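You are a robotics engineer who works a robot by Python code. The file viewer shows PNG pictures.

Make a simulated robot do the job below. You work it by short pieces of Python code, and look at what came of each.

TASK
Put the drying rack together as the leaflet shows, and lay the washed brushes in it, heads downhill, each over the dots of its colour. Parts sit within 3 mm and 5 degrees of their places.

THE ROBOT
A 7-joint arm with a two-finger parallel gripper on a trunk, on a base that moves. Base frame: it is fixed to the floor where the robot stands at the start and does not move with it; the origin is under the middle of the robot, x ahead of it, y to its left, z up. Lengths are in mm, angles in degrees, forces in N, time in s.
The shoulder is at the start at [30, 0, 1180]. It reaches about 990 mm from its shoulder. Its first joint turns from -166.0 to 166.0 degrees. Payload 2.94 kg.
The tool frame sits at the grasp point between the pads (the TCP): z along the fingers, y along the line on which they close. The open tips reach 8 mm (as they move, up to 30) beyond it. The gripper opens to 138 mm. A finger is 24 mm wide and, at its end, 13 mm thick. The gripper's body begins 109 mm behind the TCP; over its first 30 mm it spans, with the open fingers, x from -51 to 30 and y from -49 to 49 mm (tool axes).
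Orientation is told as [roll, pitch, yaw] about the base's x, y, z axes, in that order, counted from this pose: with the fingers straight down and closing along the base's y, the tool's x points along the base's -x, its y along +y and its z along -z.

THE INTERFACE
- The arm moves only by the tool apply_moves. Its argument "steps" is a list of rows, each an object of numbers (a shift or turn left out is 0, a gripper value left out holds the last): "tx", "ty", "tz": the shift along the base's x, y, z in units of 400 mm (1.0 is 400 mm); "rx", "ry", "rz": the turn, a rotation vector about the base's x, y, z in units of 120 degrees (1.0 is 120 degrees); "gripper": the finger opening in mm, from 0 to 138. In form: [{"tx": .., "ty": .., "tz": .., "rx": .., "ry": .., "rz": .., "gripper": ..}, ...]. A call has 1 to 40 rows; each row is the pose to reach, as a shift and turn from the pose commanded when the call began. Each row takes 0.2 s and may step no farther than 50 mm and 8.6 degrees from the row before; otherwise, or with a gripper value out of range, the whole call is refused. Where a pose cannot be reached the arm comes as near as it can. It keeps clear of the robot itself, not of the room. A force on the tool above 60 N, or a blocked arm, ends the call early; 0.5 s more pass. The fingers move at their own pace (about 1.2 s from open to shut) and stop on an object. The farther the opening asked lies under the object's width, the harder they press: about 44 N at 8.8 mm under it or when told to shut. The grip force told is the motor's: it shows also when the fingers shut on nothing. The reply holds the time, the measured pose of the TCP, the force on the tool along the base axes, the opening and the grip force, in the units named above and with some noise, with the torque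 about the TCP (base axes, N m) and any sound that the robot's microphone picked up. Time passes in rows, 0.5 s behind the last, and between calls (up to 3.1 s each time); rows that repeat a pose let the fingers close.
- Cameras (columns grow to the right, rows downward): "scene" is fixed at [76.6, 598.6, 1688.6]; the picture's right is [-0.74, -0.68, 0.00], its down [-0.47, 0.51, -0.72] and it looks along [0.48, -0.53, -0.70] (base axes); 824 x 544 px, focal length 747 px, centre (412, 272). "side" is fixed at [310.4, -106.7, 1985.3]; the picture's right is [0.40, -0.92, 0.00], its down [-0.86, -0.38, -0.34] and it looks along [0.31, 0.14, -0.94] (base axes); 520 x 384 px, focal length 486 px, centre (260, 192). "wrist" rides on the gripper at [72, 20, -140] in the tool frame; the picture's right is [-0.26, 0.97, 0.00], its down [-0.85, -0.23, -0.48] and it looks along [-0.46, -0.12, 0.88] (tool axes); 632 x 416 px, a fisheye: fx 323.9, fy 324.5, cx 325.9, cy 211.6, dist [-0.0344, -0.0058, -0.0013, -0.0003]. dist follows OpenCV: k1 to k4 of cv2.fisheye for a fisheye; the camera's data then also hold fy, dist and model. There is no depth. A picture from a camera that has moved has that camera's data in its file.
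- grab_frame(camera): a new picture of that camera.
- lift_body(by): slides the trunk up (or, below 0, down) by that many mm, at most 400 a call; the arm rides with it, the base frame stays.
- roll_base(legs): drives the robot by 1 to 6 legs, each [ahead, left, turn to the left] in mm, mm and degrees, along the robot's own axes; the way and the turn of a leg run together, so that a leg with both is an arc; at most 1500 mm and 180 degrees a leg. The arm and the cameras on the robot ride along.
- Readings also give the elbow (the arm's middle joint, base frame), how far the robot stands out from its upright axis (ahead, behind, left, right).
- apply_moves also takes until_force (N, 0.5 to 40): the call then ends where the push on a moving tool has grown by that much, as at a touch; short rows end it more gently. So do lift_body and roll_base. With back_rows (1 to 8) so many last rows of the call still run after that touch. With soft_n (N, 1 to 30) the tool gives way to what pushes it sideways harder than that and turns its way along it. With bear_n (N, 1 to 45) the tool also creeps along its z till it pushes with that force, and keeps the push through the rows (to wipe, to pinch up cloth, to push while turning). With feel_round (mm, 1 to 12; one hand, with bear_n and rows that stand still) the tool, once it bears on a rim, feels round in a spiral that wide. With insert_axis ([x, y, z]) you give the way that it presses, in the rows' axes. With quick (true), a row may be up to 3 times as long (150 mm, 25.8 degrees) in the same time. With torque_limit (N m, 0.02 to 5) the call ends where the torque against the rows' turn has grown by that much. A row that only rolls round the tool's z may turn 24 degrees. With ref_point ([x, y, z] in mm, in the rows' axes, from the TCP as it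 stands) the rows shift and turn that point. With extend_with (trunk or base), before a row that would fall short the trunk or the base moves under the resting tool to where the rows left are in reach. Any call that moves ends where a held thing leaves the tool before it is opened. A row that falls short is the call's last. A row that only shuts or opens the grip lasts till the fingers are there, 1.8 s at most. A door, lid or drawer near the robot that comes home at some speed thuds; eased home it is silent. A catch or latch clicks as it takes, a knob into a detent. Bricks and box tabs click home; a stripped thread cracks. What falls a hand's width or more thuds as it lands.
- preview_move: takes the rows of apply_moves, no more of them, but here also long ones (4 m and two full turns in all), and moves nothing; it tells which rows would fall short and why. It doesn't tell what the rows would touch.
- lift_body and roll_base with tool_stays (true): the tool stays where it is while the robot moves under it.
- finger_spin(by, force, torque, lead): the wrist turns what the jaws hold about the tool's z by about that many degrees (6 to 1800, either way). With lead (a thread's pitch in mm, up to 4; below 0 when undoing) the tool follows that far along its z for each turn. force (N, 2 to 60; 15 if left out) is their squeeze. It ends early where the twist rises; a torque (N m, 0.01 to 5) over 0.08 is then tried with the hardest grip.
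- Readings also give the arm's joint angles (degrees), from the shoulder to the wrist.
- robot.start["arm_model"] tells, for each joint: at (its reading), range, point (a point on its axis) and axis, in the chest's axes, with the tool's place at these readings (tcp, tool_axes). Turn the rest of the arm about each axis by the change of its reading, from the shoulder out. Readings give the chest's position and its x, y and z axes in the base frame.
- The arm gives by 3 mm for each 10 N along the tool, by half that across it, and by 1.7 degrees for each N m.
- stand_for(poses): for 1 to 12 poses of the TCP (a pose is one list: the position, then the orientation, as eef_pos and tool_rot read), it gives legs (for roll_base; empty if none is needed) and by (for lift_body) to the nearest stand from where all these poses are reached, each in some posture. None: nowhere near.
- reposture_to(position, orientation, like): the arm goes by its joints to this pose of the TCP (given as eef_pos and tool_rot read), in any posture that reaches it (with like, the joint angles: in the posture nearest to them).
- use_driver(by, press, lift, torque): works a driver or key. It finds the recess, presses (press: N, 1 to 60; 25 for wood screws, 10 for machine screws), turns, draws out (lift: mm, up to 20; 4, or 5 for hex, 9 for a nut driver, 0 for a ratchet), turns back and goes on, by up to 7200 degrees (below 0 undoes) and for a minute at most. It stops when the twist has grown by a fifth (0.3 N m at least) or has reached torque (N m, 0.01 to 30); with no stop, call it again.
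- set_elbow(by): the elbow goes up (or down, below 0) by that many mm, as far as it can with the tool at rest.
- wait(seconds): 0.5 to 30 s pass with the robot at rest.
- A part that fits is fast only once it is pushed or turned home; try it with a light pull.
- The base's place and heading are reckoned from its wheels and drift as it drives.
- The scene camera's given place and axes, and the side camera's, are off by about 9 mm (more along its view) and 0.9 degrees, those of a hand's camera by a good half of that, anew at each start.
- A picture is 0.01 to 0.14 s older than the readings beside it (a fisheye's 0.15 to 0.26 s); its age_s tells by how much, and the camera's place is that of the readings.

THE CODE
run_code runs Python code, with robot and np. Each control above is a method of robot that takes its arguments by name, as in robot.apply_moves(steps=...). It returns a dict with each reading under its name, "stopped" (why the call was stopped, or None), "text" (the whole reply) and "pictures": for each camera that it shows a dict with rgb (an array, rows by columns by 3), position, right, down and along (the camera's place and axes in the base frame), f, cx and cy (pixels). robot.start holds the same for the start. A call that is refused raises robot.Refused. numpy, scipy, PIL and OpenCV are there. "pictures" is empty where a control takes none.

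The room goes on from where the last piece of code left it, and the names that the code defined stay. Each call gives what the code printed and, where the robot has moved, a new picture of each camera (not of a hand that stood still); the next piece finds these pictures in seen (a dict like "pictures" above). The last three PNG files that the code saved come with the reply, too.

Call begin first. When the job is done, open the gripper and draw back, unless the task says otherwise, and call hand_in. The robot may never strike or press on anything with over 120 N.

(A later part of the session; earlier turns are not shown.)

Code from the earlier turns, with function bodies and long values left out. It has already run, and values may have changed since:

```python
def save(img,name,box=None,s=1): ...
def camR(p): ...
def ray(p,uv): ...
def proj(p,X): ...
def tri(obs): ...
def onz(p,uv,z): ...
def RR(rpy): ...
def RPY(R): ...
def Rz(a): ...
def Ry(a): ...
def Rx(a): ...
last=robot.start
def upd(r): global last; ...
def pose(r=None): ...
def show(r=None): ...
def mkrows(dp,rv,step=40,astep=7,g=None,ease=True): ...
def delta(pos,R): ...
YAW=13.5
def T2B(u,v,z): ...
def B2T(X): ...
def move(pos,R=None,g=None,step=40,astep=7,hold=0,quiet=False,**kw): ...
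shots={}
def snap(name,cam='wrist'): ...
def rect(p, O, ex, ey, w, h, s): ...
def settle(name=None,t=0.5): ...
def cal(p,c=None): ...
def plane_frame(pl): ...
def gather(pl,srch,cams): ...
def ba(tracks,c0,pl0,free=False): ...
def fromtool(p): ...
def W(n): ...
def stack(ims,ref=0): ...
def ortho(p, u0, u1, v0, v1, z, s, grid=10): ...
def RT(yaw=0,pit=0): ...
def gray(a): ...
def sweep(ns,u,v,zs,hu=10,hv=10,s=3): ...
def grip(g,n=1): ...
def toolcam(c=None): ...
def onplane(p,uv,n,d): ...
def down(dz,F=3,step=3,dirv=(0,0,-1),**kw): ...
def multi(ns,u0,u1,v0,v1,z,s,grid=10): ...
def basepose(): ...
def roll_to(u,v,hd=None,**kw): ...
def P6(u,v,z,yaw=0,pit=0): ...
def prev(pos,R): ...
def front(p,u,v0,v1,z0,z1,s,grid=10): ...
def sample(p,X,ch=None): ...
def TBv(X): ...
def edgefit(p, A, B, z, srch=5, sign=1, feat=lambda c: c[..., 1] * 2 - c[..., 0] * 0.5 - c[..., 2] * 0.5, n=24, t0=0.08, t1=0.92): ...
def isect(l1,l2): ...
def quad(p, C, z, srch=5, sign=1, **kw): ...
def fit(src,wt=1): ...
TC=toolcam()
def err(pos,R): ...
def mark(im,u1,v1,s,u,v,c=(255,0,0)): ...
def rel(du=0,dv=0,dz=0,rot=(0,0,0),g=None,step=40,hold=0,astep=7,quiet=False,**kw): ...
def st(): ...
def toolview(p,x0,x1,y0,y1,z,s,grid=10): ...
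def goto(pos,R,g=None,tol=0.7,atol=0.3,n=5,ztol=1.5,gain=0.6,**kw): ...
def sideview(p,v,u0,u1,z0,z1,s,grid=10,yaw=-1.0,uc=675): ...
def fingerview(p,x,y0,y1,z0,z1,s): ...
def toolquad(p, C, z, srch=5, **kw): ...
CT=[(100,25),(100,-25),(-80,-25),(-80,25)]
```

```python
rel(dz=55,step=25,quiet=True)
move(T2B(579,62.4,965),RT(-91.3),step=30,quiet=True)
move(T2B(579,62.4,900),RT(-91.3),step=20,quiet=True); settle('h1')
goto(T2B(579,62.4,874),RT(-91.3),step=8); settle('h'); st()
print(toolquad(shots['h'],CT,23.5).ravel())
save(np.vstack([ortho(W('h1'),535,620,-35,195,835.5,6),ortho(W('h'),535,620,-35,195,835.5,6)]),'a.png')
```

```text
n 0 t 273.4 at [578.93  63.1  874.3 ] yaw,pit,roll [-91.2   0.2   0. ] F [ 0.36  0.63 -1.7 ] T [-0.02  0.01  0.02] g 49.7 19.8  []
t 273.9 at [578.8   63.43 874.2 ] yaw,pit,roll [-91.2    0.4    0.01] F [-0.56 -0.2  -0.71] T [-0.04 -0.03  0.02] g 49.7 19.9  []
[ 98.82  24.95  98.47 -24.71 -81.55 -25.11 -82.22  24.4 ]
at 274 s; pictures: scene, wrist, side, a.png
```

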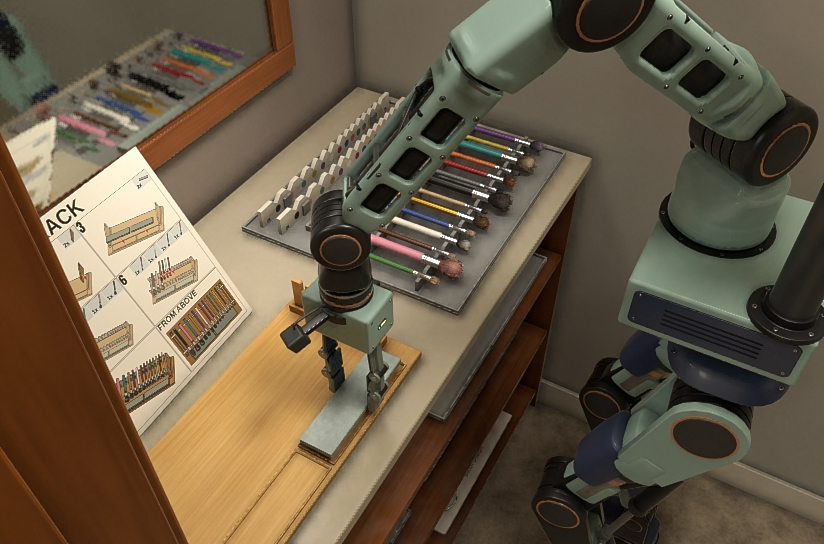

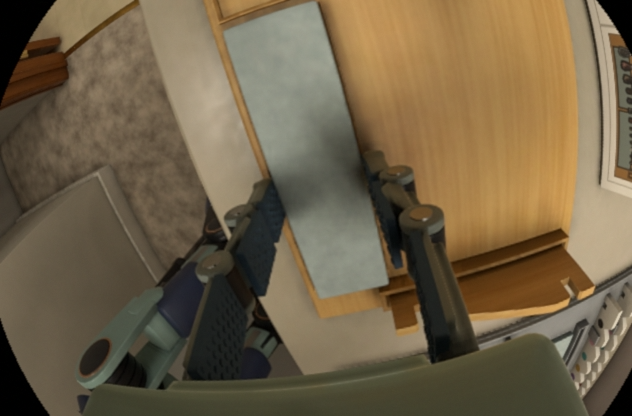

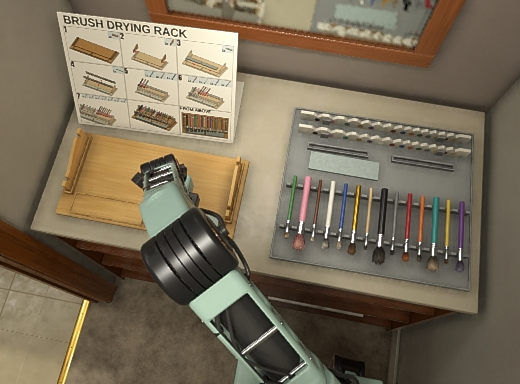

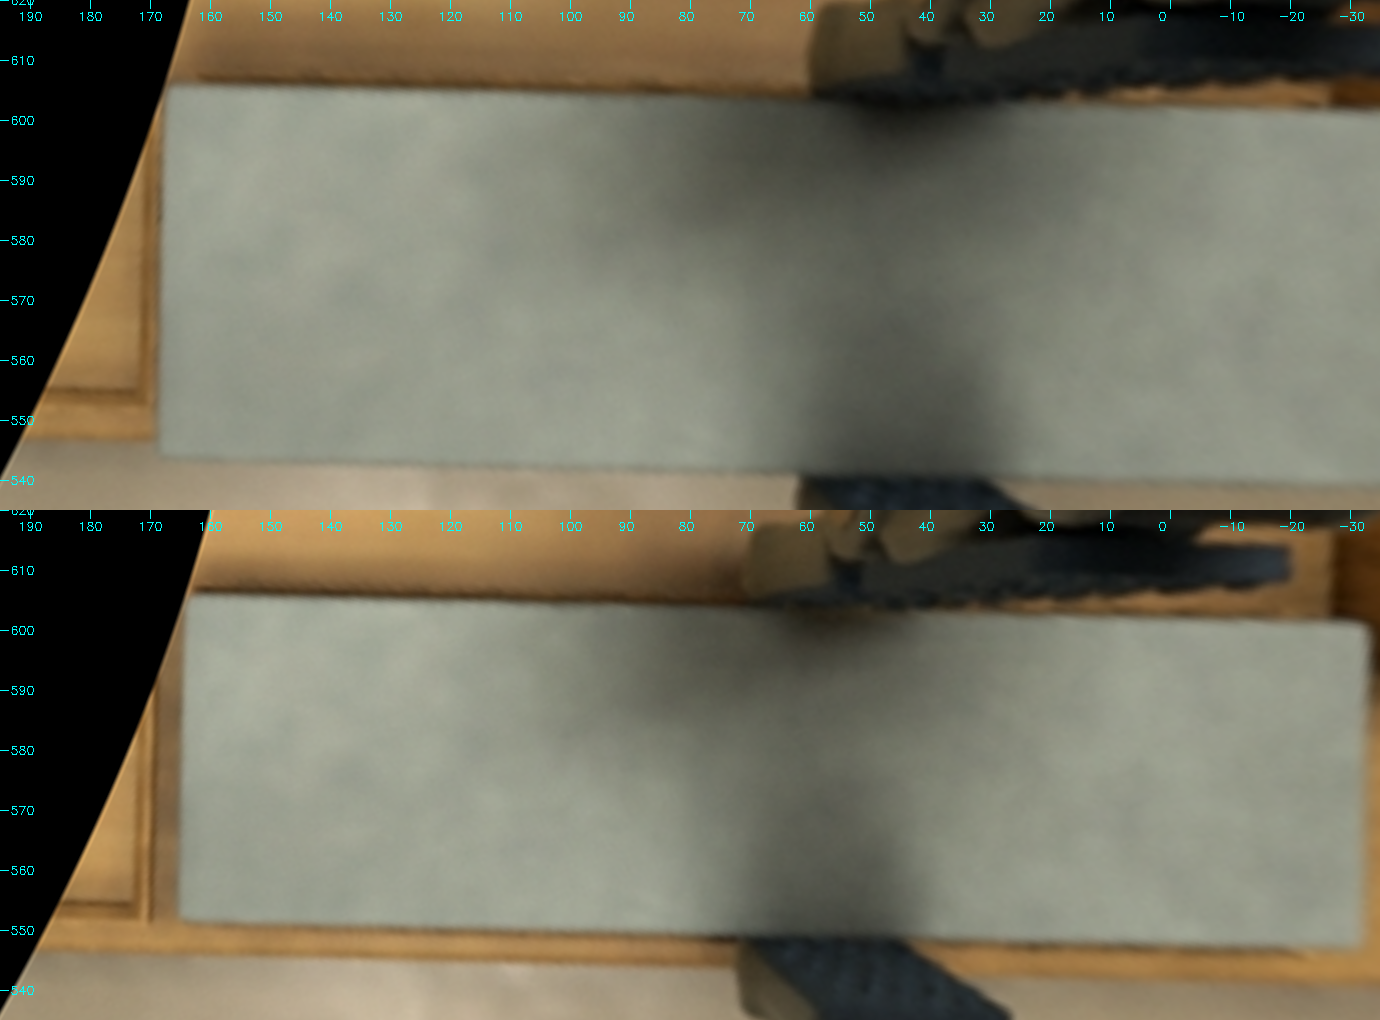

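```python
rel(dz=-16,step=1,until_force=3); settle('h'); st()
print(toolquad(shots['h'],CT,23.5).ravel())
save(ortho(W('h'),535,620,-35,195,837,6),'a.png')
```

```text
t 276.4 at [578.73  62.73 867.1 ] yaw,pit,roll [-91.2    0.4    0.01] F [-0.14 -0.17  0.6 ] T [-0.01 -0.02 -0.02] g 49.7 19.0 stopped in row 10: the force on the tool changed by as much as was asked; the commanded pose now lies on the row's line, as far along as the tool got []
t 276.9 at [578.73  62.73 867.1 ] yaw,pit,roll [-91.2    0.3    0.01] F [-0.07 -0.12  0.21] T [ 0.01 -0.    0.01] g 49.7 18.8  []
[ 98.65  24.91  98.62 -24.96 -81.67 -25.33 -82.17  24.38]
at 277 s; pictures: scene, wrist, side, a.png
```

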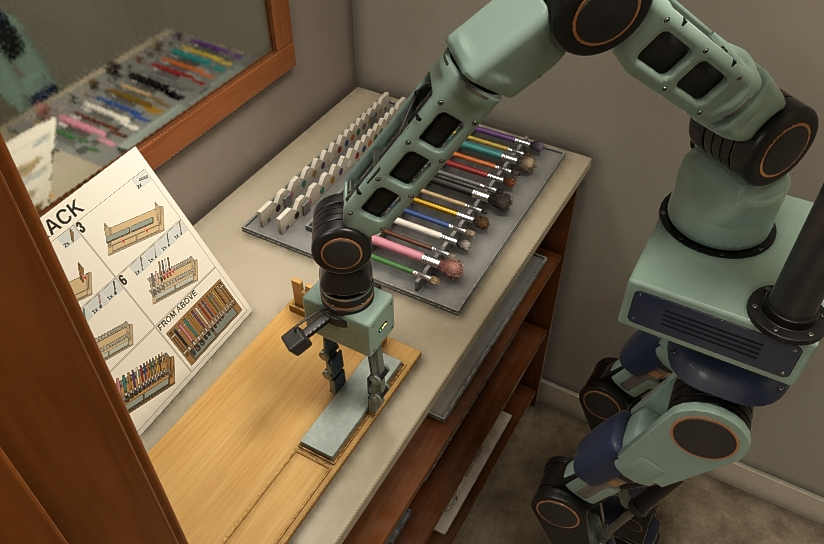

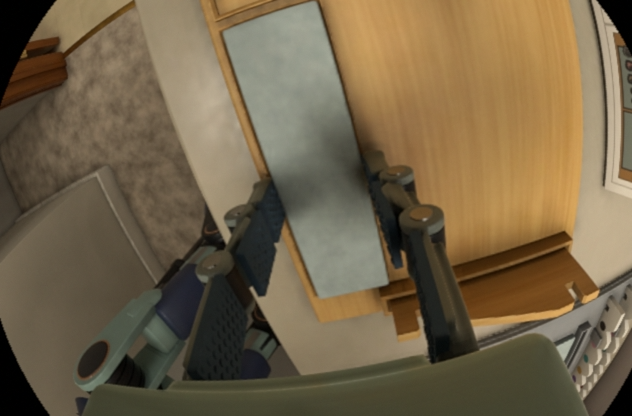

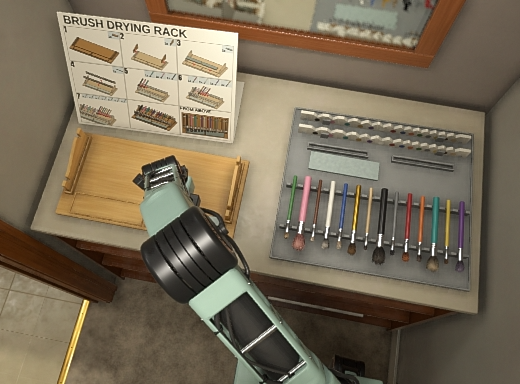

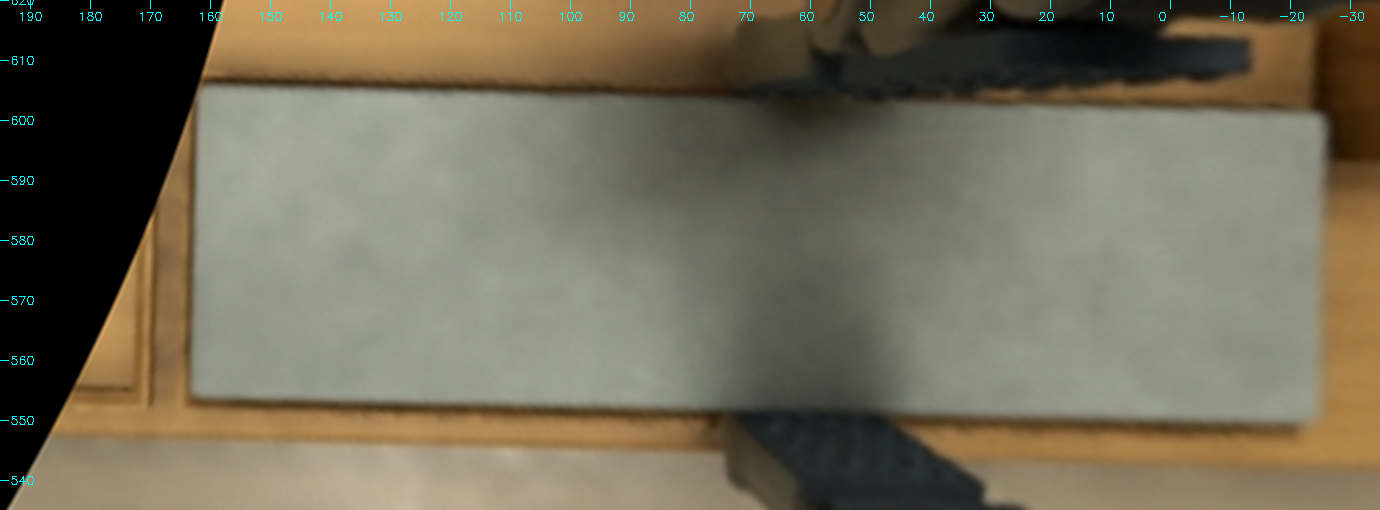

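```python
r=grip(57); print(r['text'][-200:]); settle('h'); st()
print(toolquad(shots['h'],CT,26.5).ravel())
rel(dz=45,step=10); settle('h1')
move(T2B(610,75,915),RT(0),g=100,quiet=True); settle('h2')
save(np.vstack([ortho(W('h1'),535,620,-35,195,840,6),ortho(W('h2'),535,620,-35,195,840,6)]),'a.png')
```

```text
]
robot x, y, heading: [259.8, -239.0, 13.2]
stands out: [438.0, 283.0, 456.0, 283.0]
chest position: [257.6, -241.3, 1180.8]
chest axes: [[0.9737, 0.228, 0.0], [-0.228, 0.9737, 0.0], [0.0, 0.0, 1.0]]
t 277.9 at [578.73  62.73 867.1 ] yaw,pit,roll [-91.2    0.3    0.01] F [-0.38  0.37 -0.09] T [-0.01  0.02 -0.04] g 56.9 0.0  []
[ 98.15  23.79  98.4  -25.77 -80.53 -26.51 -82.2   22.77]
t 279.6 at [578.56  62.87 912.8 ] yaw,pit,roll [-91.2   0.2   0.1] F [-0.15  0.24 -0.1 ] T [-0.01  0.02  0.01] g 56.9 1.0  []
at 284 s; pictures: scene, wrist, side, a.png
```

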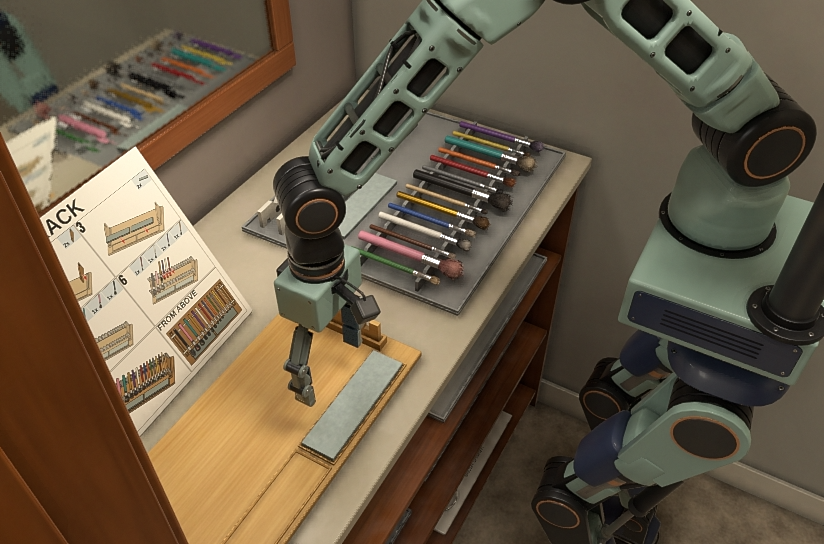

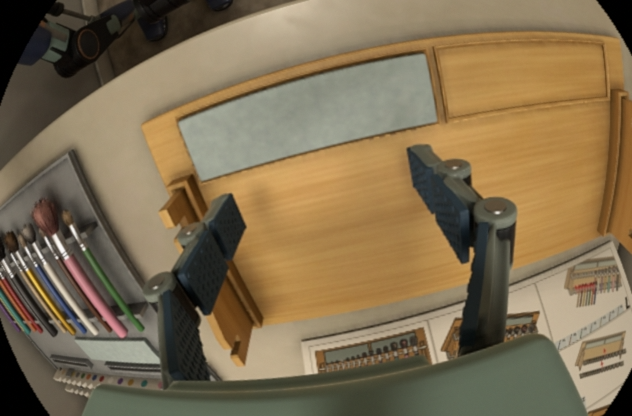

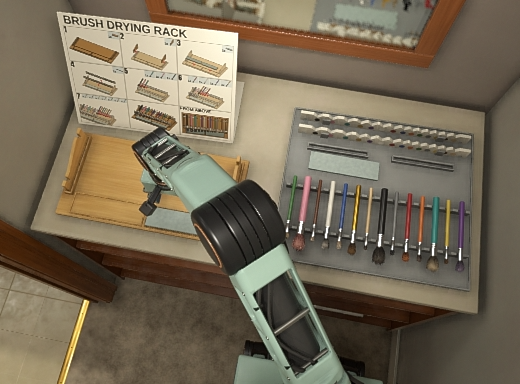

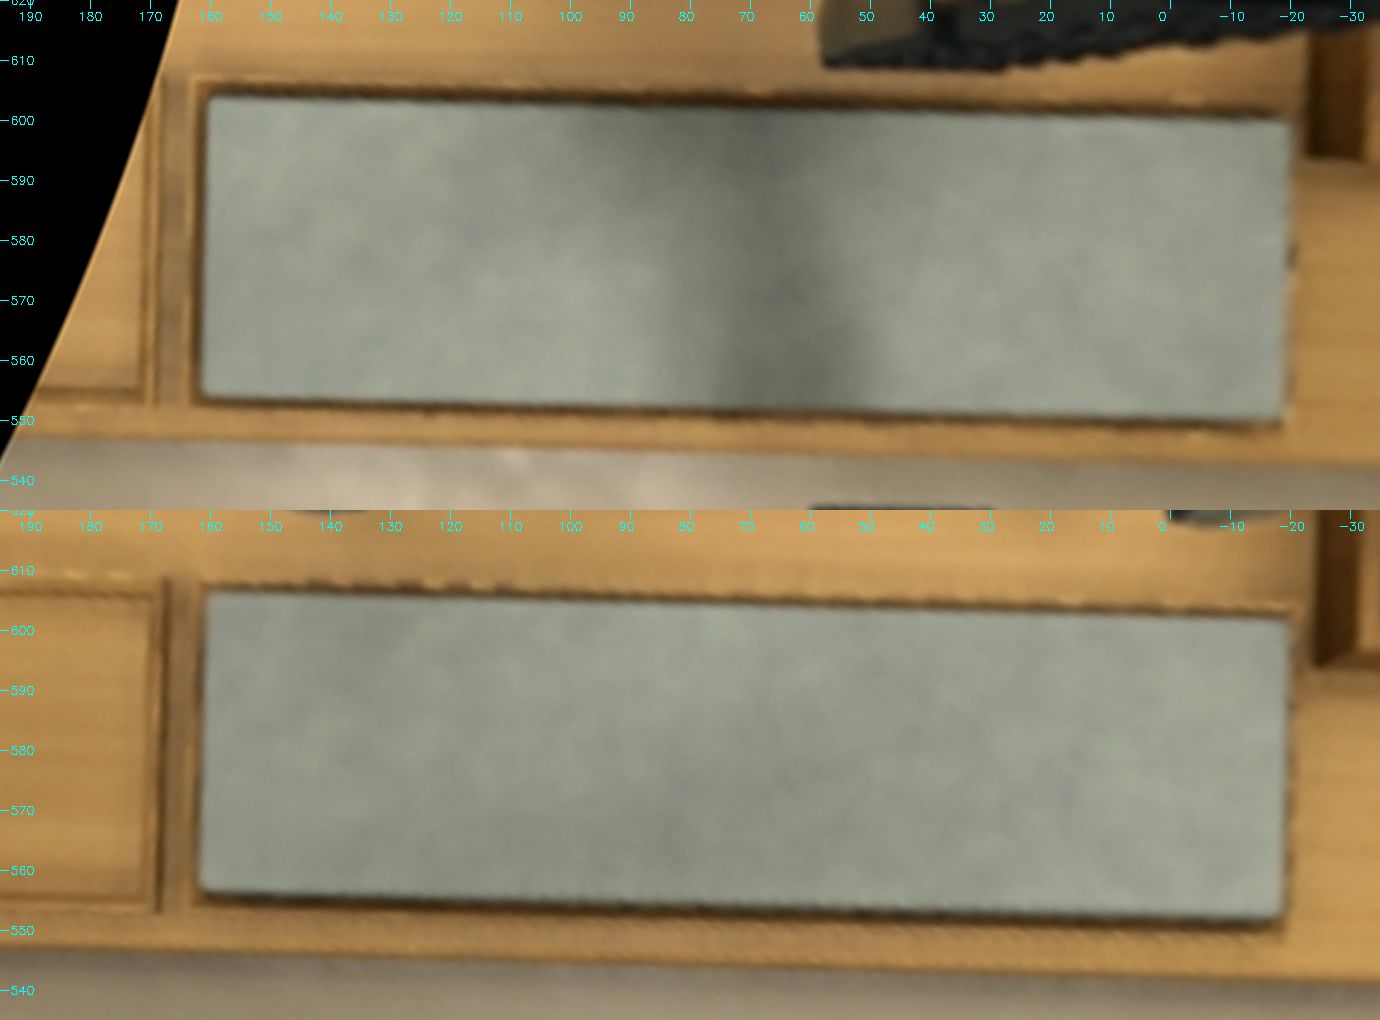

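```python
move(T2B(640,40,965),RT(-20),g=58,quiet=True)
move(T2B(796,-330,945),RT(-91.2),quiet=True); settle('h')
C1=[(771,-393),(820,-393.5),(823,-212),(774,-211)]
print(np.array(quad(W('h'),C1,835,4,t0=.05,t1=.95),dtype=object))
move(T2B(795,-380,910),RT(-91.2),quiet=True)
goto(T2B(795,-380,885),RT(-91.2),step=12); settle('h')
t=B2T(pose()[0])
save(mark(ortho(W('h'),730,860,-460,-290,836,6),860,-290,6,t[0],t[1]),'a.png')
```

```text
[[770.8358432731129 -392.76727720096335]
 [819.964355512164 -393.82012290994663]
 [824.3658505137299 -214.5380799453975]
 [775.3859636115168 -213.01894711896247]]
n 4 t 295.2 at [ 794.22 -381.34  884.8 ] yaw,pit,roll [-91.     0.4    0.01] F [ 0.43 -0.35 -0.02] T [ 0.    0.05 -0.02] g 58.1 0.0  []
at 296 s; pictures: scene, wrist, side, a.png
```

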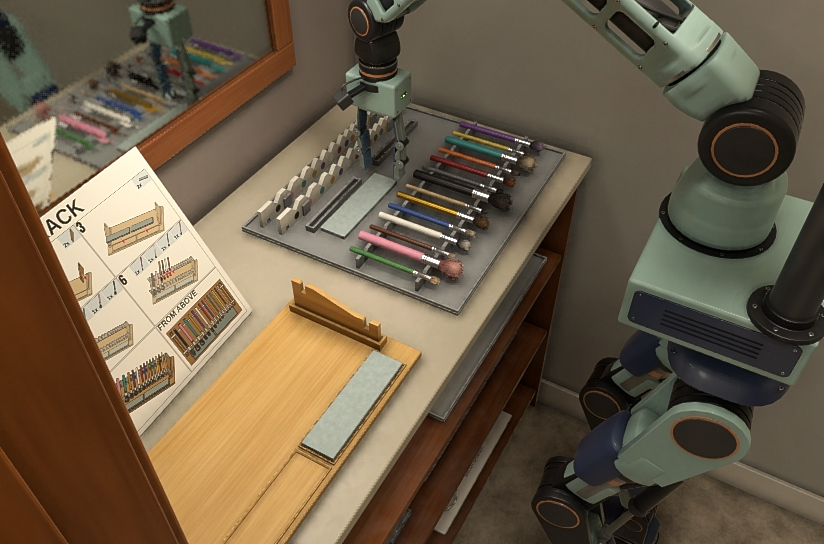

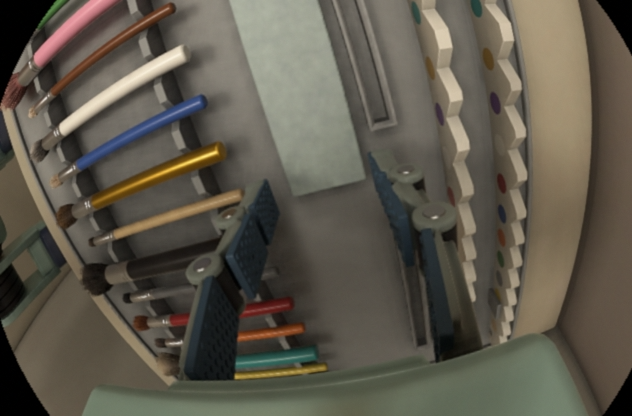

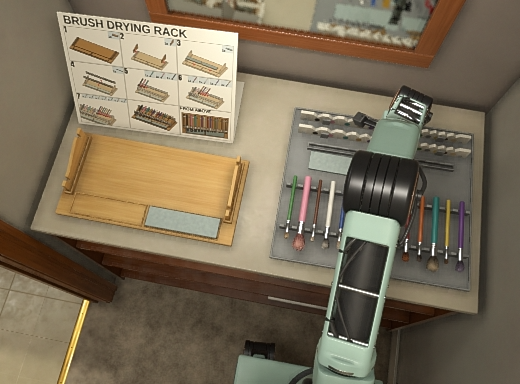

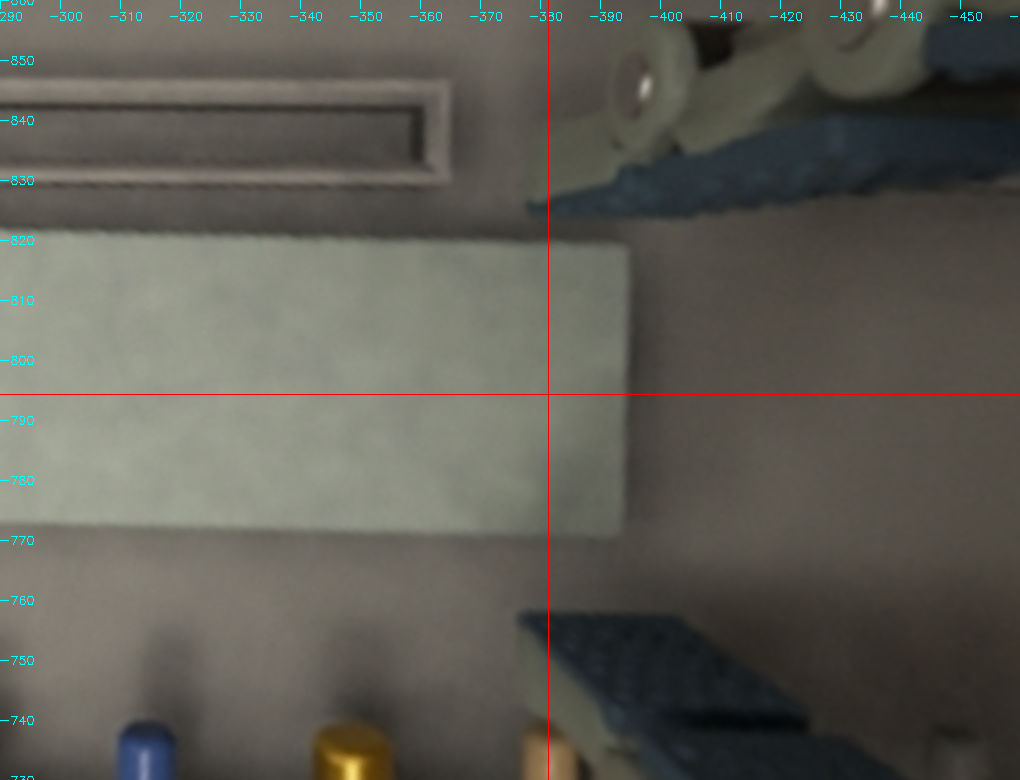

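```python
rel(du=1,dv=0.5,dz=-20,step=2.5,until_force=2.5)
if not last['stopped']: rel(dz=858.0-pose()[0][2],step=1,until_force=2.5)
settle(); st()
assert pose()[0][2]<859.3
grip(43); settle('g'); st(); zg=pose()[0][2]
rel(dz=8,step=2); settle('h',1.5); st()
CT=[(88,25),(88,-25),(-13,-25),(-13,25)]
save(np.vstack([toolview(shots[n],-40,110,-40,40,23.5,6) for n in 'gh']),'a.png')
```

```text
t 298.2 at [ 796.68 -379.26  866.3 ] yaw,pit,roll [-91.     0.4    0.01] F [-0.41 -0.42  0.1 ] T [-0.   -0.02  0.  ] g 58.4 0.3  []
t 300.6 at [ 796.44 -380.23  858.4 ] yaw,pit,roll [-91.     0.4    0.01] F [-0.07  0.12  0.8 ] T [ 0.02 -0.01  0.  ] g 58.2 0.2  []
t 301.2 at [ 796.35 -380.21  858.4 ] yaw,pit,roll [-91.     0.4    0.01] F [ 0.13 -0.4  -0.3 ] T [-0.02  0.    0.  ] g 58.2 0.1  []
t 302.8 at [ 796.09 -381.28  857.4 ] yaw,pit,roll [-91.     0.3    0.01] F [ 0.28 -0.22  2.58] T [0.02 0.04 0.  ] g 50.2 25.8  []
t 304.2 at [ 795.47 -380.    866.5 ] yaw,pit,roll [-91.     0.3   -0.09] F [-0.39  0.09 -1.6 ] T [-0.05  0.    0.03] g 50.2 25.8  []
t 305.7 at [ 795.49 -379.9   866.6 ] yaw,pit,roll [-91.     0.3   -0.09] F [-0.09 -0.05 -0.78] T [-0.09  0.   -0.01] g 50.2 26.0  []
at 306 s; pictures: scene, wrist, side, a.png
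```

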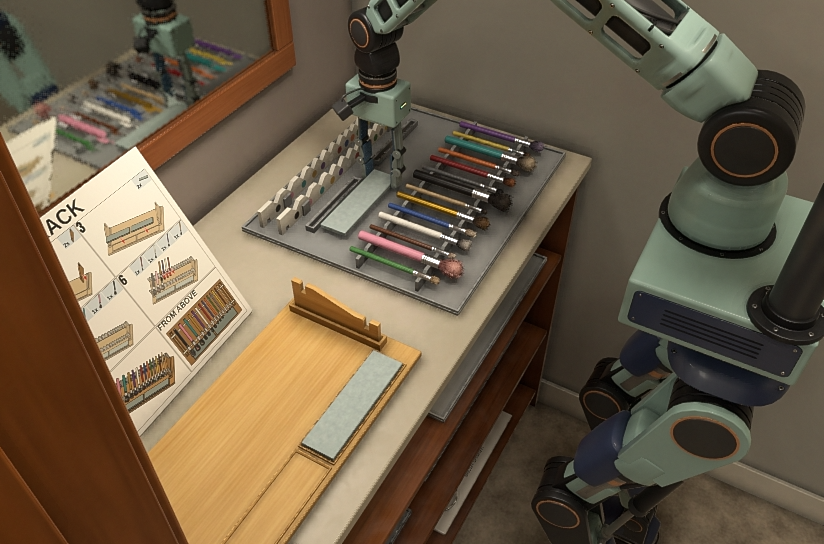

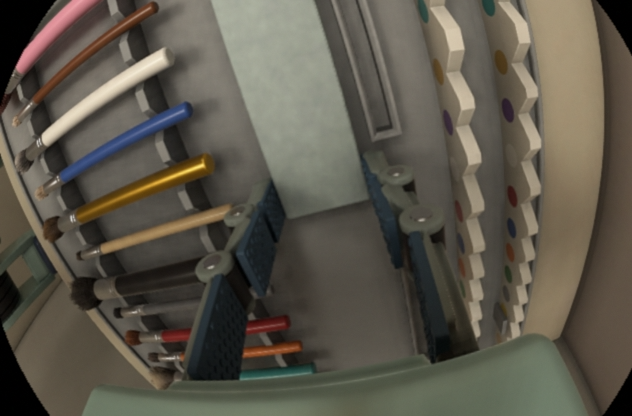

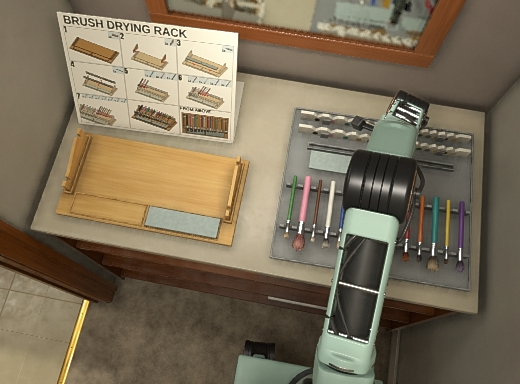

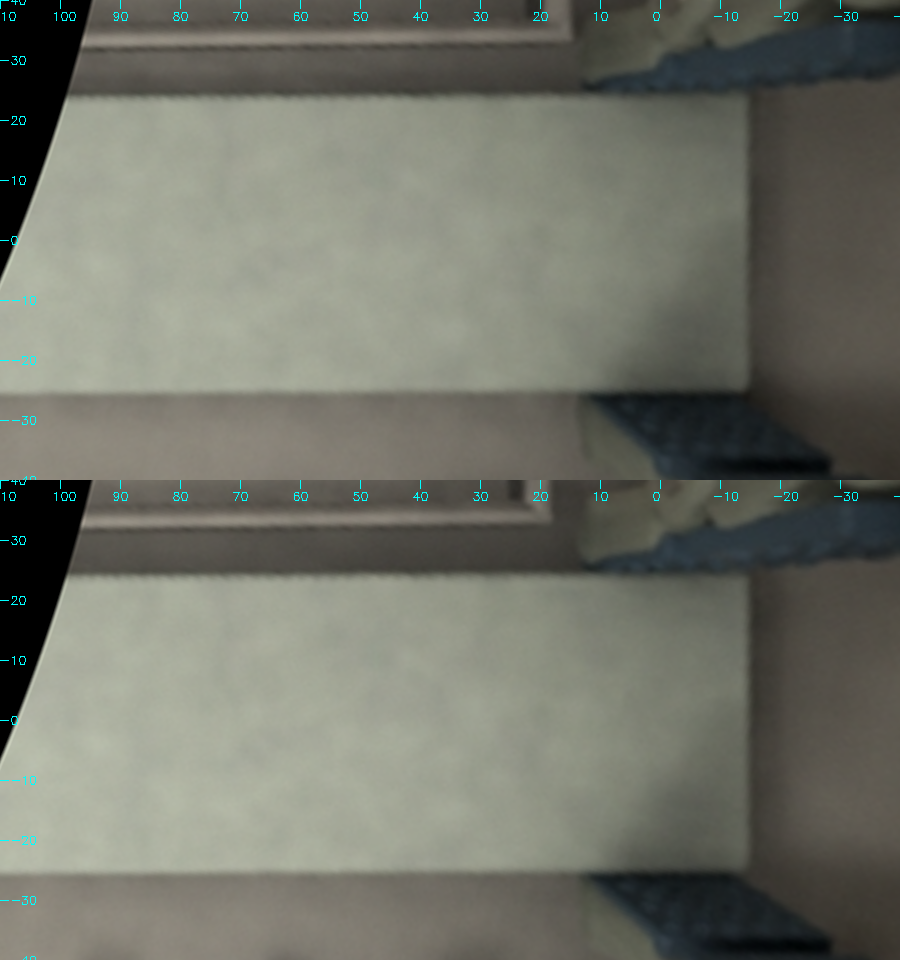

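```python
rel(dz=40,step=8,quiet=True); rel(dz=60,step=20,quiet=True)
move(T2B(581,186.3,960),RT(-91.3),step=25,quiet=True)
move(T2B(581,186.3,905),RT(-91.3),step=15,quiet=True); settle('h1')
goto(T2B(581,186.3,876),RT(-91.3),step=8); settle('h'); st()
save(np.vstack([ortho(W('h1'),535,620,100,310,838,6),ortho(W('h'),535,620,100,310,838,6)]),'a.png')
save(toolview(shots['h'],-40,110,-40,40,22.7,6),'b.png')
```

```text
n 1 t 318.9 at [581.58 186.8  875.6 ] yaw,pit,roll [-91.1   0.   -0.2] F [ 0.51  0.1  -0.66] T [-0.05  0.02  0.  ] g 50.2 26.0  []
t 319.4 at [581.58 186.8  875.6 ] yaw,pit,roll [-91.1   0.   -0.2] F [ 0.23  0.04 -0.51] T [-0.02  0.01 -0.01] g 50.2 26.1  []
at 319 s; pictures: scene, wrist, side, a.png, b.png
```

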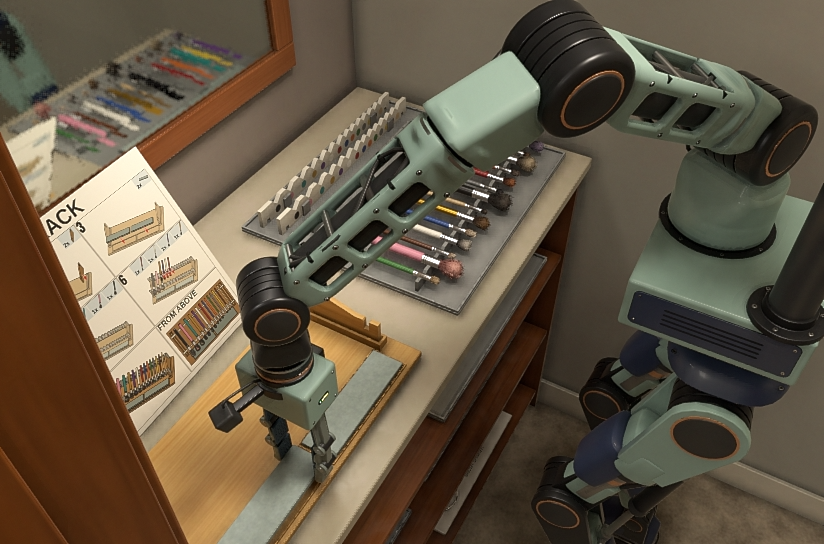

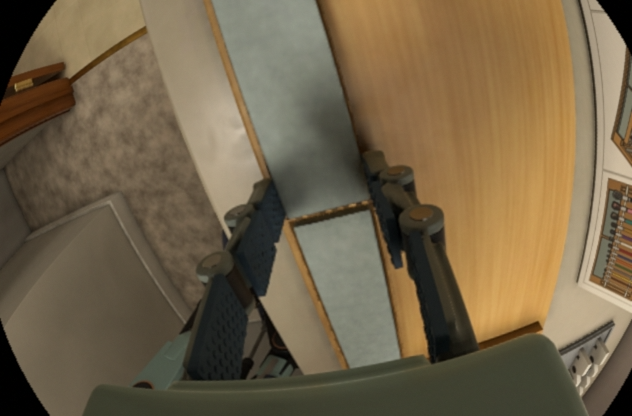

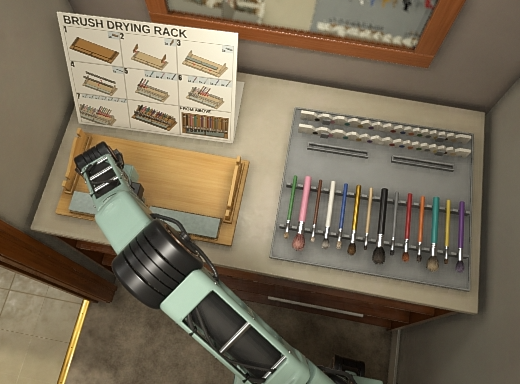

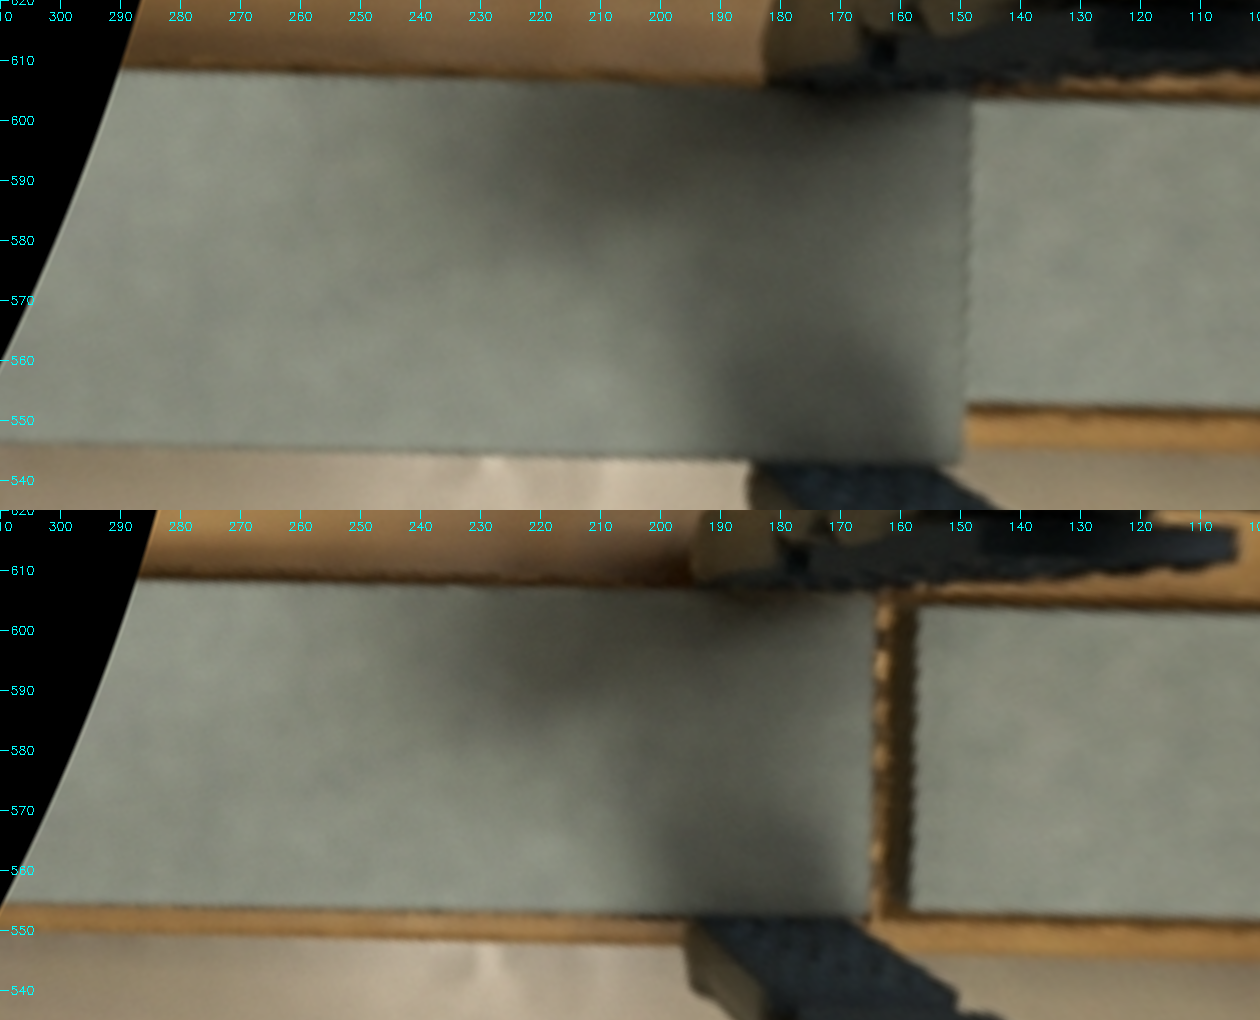

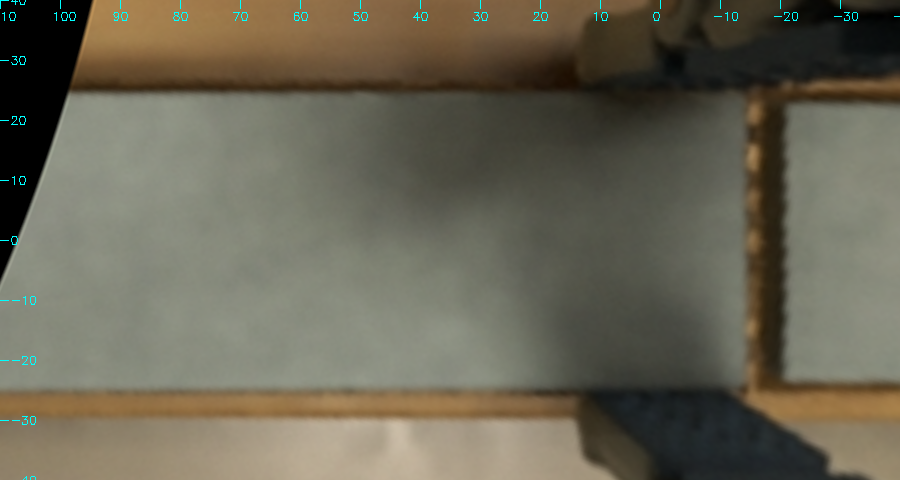

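```python
rel(du=-1.0,dv=-0.5,dz=-4,step=1,until_force=3); rel(dz=-12,step=1,until_force=3); settle('h'); st()
save(ortho(W('h'),535,620,100,310,840,6),'a.png')
```

```text
t 321.3 at [578.82 186.02 872.5 ] yaw,pit,roll [-91.1   0.   -0.2] F [ 0.49 -0.53 -1.1 ] T [-0.07  0.03  0.  ] g 50.2 26.4  []
t 323.7 at [579.84 185.98 868.2 ] yaw,pit,roll [-91.2   0.   -0.1] F [0.02 0.51 0.4 ] T [-0.06  0.02 -0.06] g 50.2 25.9 stopped in row 10: the force on the tool changed by as much as was asked; the commanded pose now lies on the row's line, as far along as the tool got []
t 324.2 at [579.84 185.98 868.2 ] yaw,pit,roll [-91.1   0.   -0. ] F [0.35 0.04 0.39] T [-0.07  0.02  0.  ] g 50.2 25.7  []
at 324 s; pictures: scene, wrist, side, a.png
```

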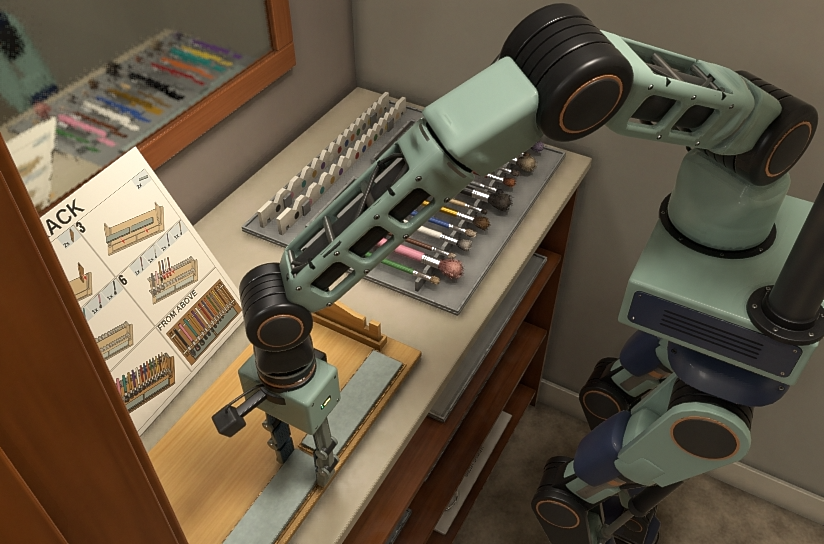

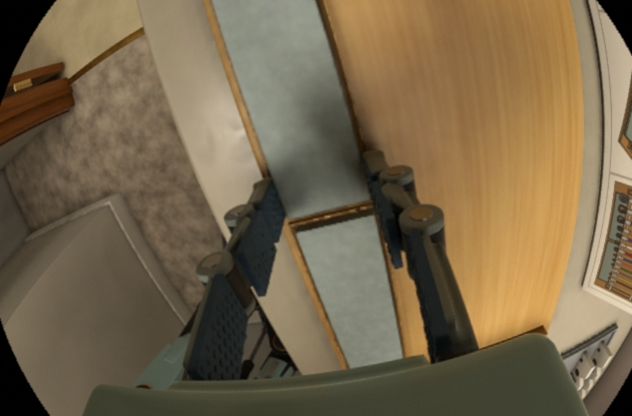

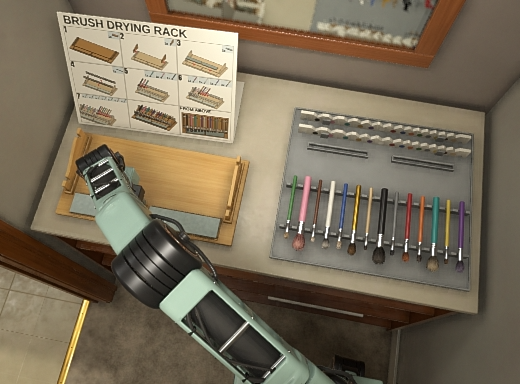

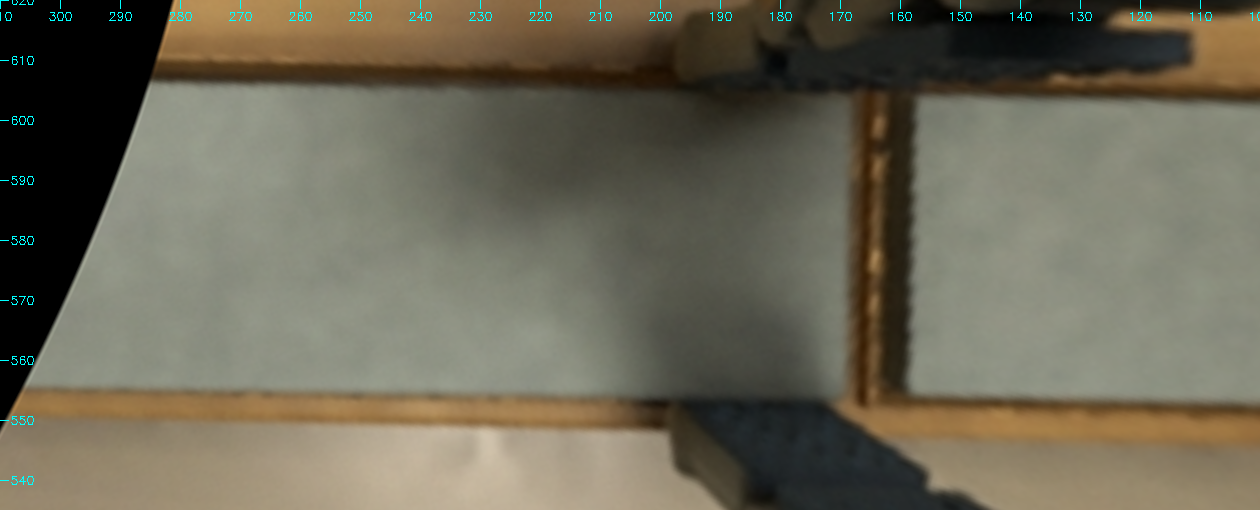

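```python
rel(du=0.8,dz=0.3,hold=1)
grip(58); rel(dz=45,step=10)
move(T2B(610,255,925),RT(0),g=100,quiet=True); settle('h2')
save(ortho(W('h2'),535,620,140,375,842,6),'a.png')
grip(6)
for u,v in [(640,180),(584,330),(581,195),(579,135),(576,10)]:
    move(T2B(u,v,890),RT(0),quiet=True); move(T2B(u,v,876),RT(0),quiet=True)
    rel(dz=-18,step=1,until_force=3,quiet=True); rel(dz=20,quiet=True)
```

```text
t 324.8 at [581.1  185.26 867.7 ] yaw,pit,roll [-91.1  -0.1  -0. ] F [-0.35  0.7   0.5 ] T [ 0.01 -0.    0.01] g 50.2 26.3  []
t 327.1 at [582.43 186.08 911.1 ] yaw,pit,roll [-91.1  -0.1   0.1] F [ 0.1  -0.85 -0.2 ] T [-0.   -0.01  0.  ] g 58.0 0.8  []
t 338.6 at [640.74 180.92 860.4 ] yaw,pit,roll [ 0.   0.1 -0.1] F [-0.33 -0.54  0.8 ] T [-0.   -0.05 -0.01] g 6.2 0.0 stopped in row 19: the force on the tool changed by as much as was asked; the commanded pose now lies on the row's line, as far along as the tool got []
t 350.9 at [582.04 196.45 870.1 ] yaw,pit,roll [ 0.   0.1 -0.1] F [-0.43 -0.51  0.9 ] T [-0.03 -0.02 -0.04] g 6.2 0.0 stopped in row 8: the force on the tool changed by as much as was asked; the commanded pose now lies on the row's line, as far along as the tool got []
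t 355.6 at [577.57 135.   870.4 ] yaw,pit,roll [-0.   0.1  0. ] F [0.07 0.29 0.8 ] T [-0.02  0.05  0.01] g 6.2 0.1 stopped in row 9: the force on the tool changed by as much as was asked; the commanded pose now lies on the row's line, as far along as the tool got []
t 361.2 at [575.56  10.12 870.2 ] yaw,pit,roll [-0.   0.  -0.4] F [-0.17  0.56  0.8 ] T [0.03 0.01 0.  ] g 6.2 0.1 stopped in row 12: the force on the tool changed by as much as was asked; the commanded pose now lies on the row's line, as far along as the tool got []
at 362 s; pictures: scene, wrist, side, a.png
```

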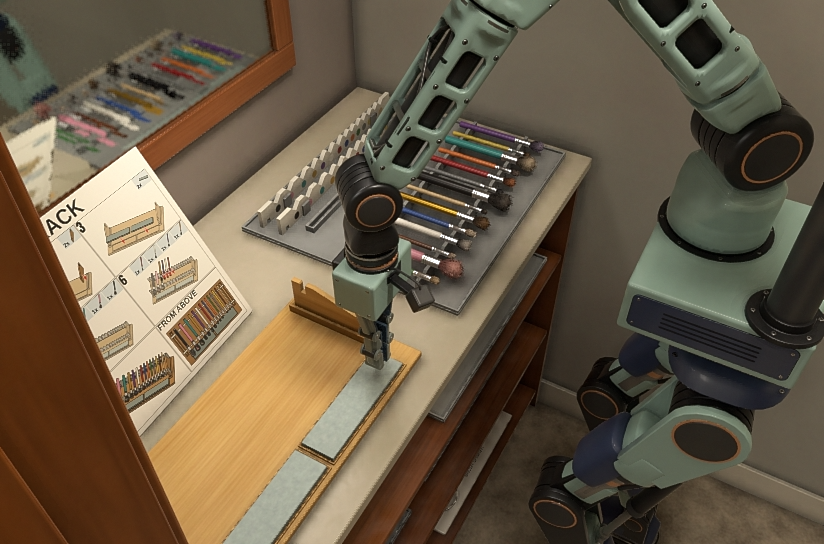

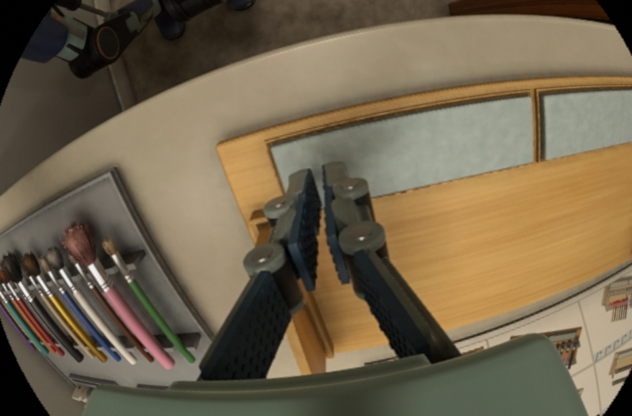

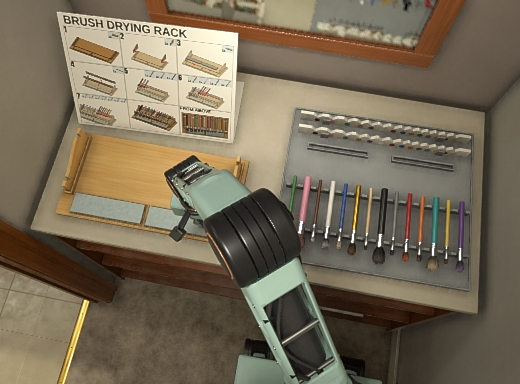

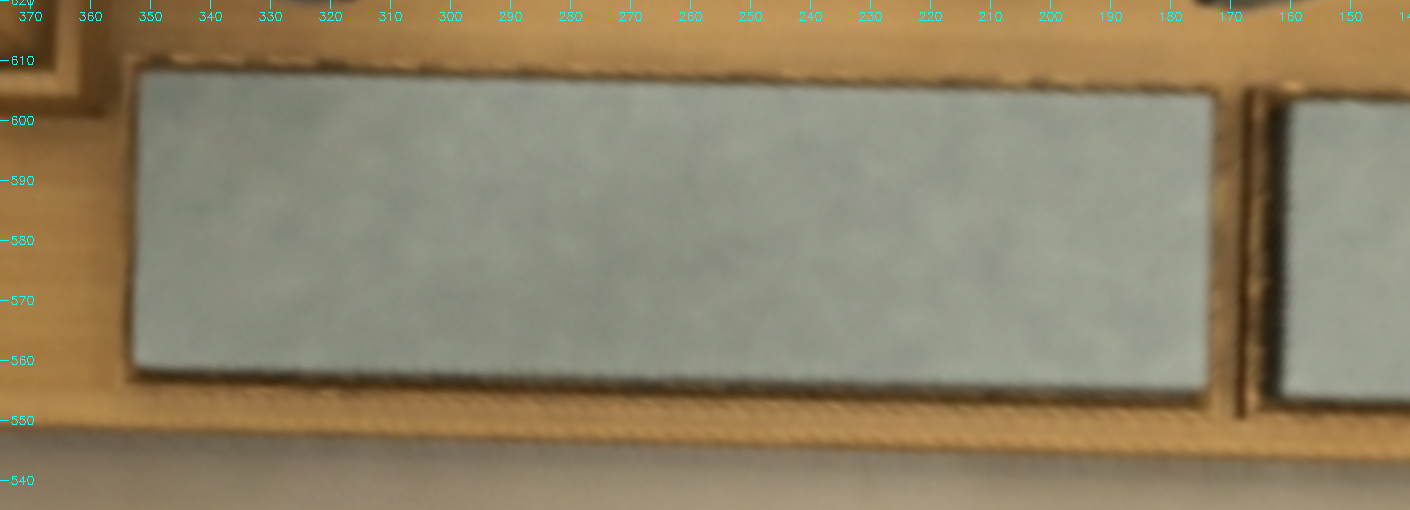

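```python
def ok(pos,R):
    t=prev(pos,R)['text']
    if t!='every row is in reach': print('NOT IN REACH',B2T(pos),t[:300]); return False
    return True
move(T2B(600,40,960),RT(0),g=120,quiet=True)
for n,(p,yw,pit) in {'K0':((680,150,975),0,0),'K1':((715,150,975),-91.2,0),'K2':((600,250,975),-91.2,0),'K3':((655,-70,950),-91.2,0),'K4':((800,-270,935),0,-25),'K5':((800,-400,935),0,-25),'K6':((800,-520,935),0,-25)}.items():
    if not ok(T2B(*p),RT(yw,pit)): continue
    if n=='K4': move(T2B(720,-170,975),RT(-30),quiet=True,g=100)
    move(T2B(*p),RT(yw,pit),step=35,astep=8,quiet=True); settle(n)
save(np.vstack([front(W('K4'),873.5,-370,-150,820,885,6),front(W('K5'),873.5,-500,-280,820,885,6),front(W('K6'),873.5,-620,-400,820,885,6)]),'a.png')
save(np.vstack([multi(['K0','K2'],595,650,350,395,880,6),multi(['K0','K2'],710,765,350,395,900,6)]),'b.png')
save(np.vstack([multi(['K0','K1','K3'],590,645,-60,-15,880,6),multi(['K0','K1','K3'],705,760,-60,-15,900,6)]),'c.png')
```

```text
at 384 s; pictures: scene, wrist, side, a.png, b.png, c.png
```

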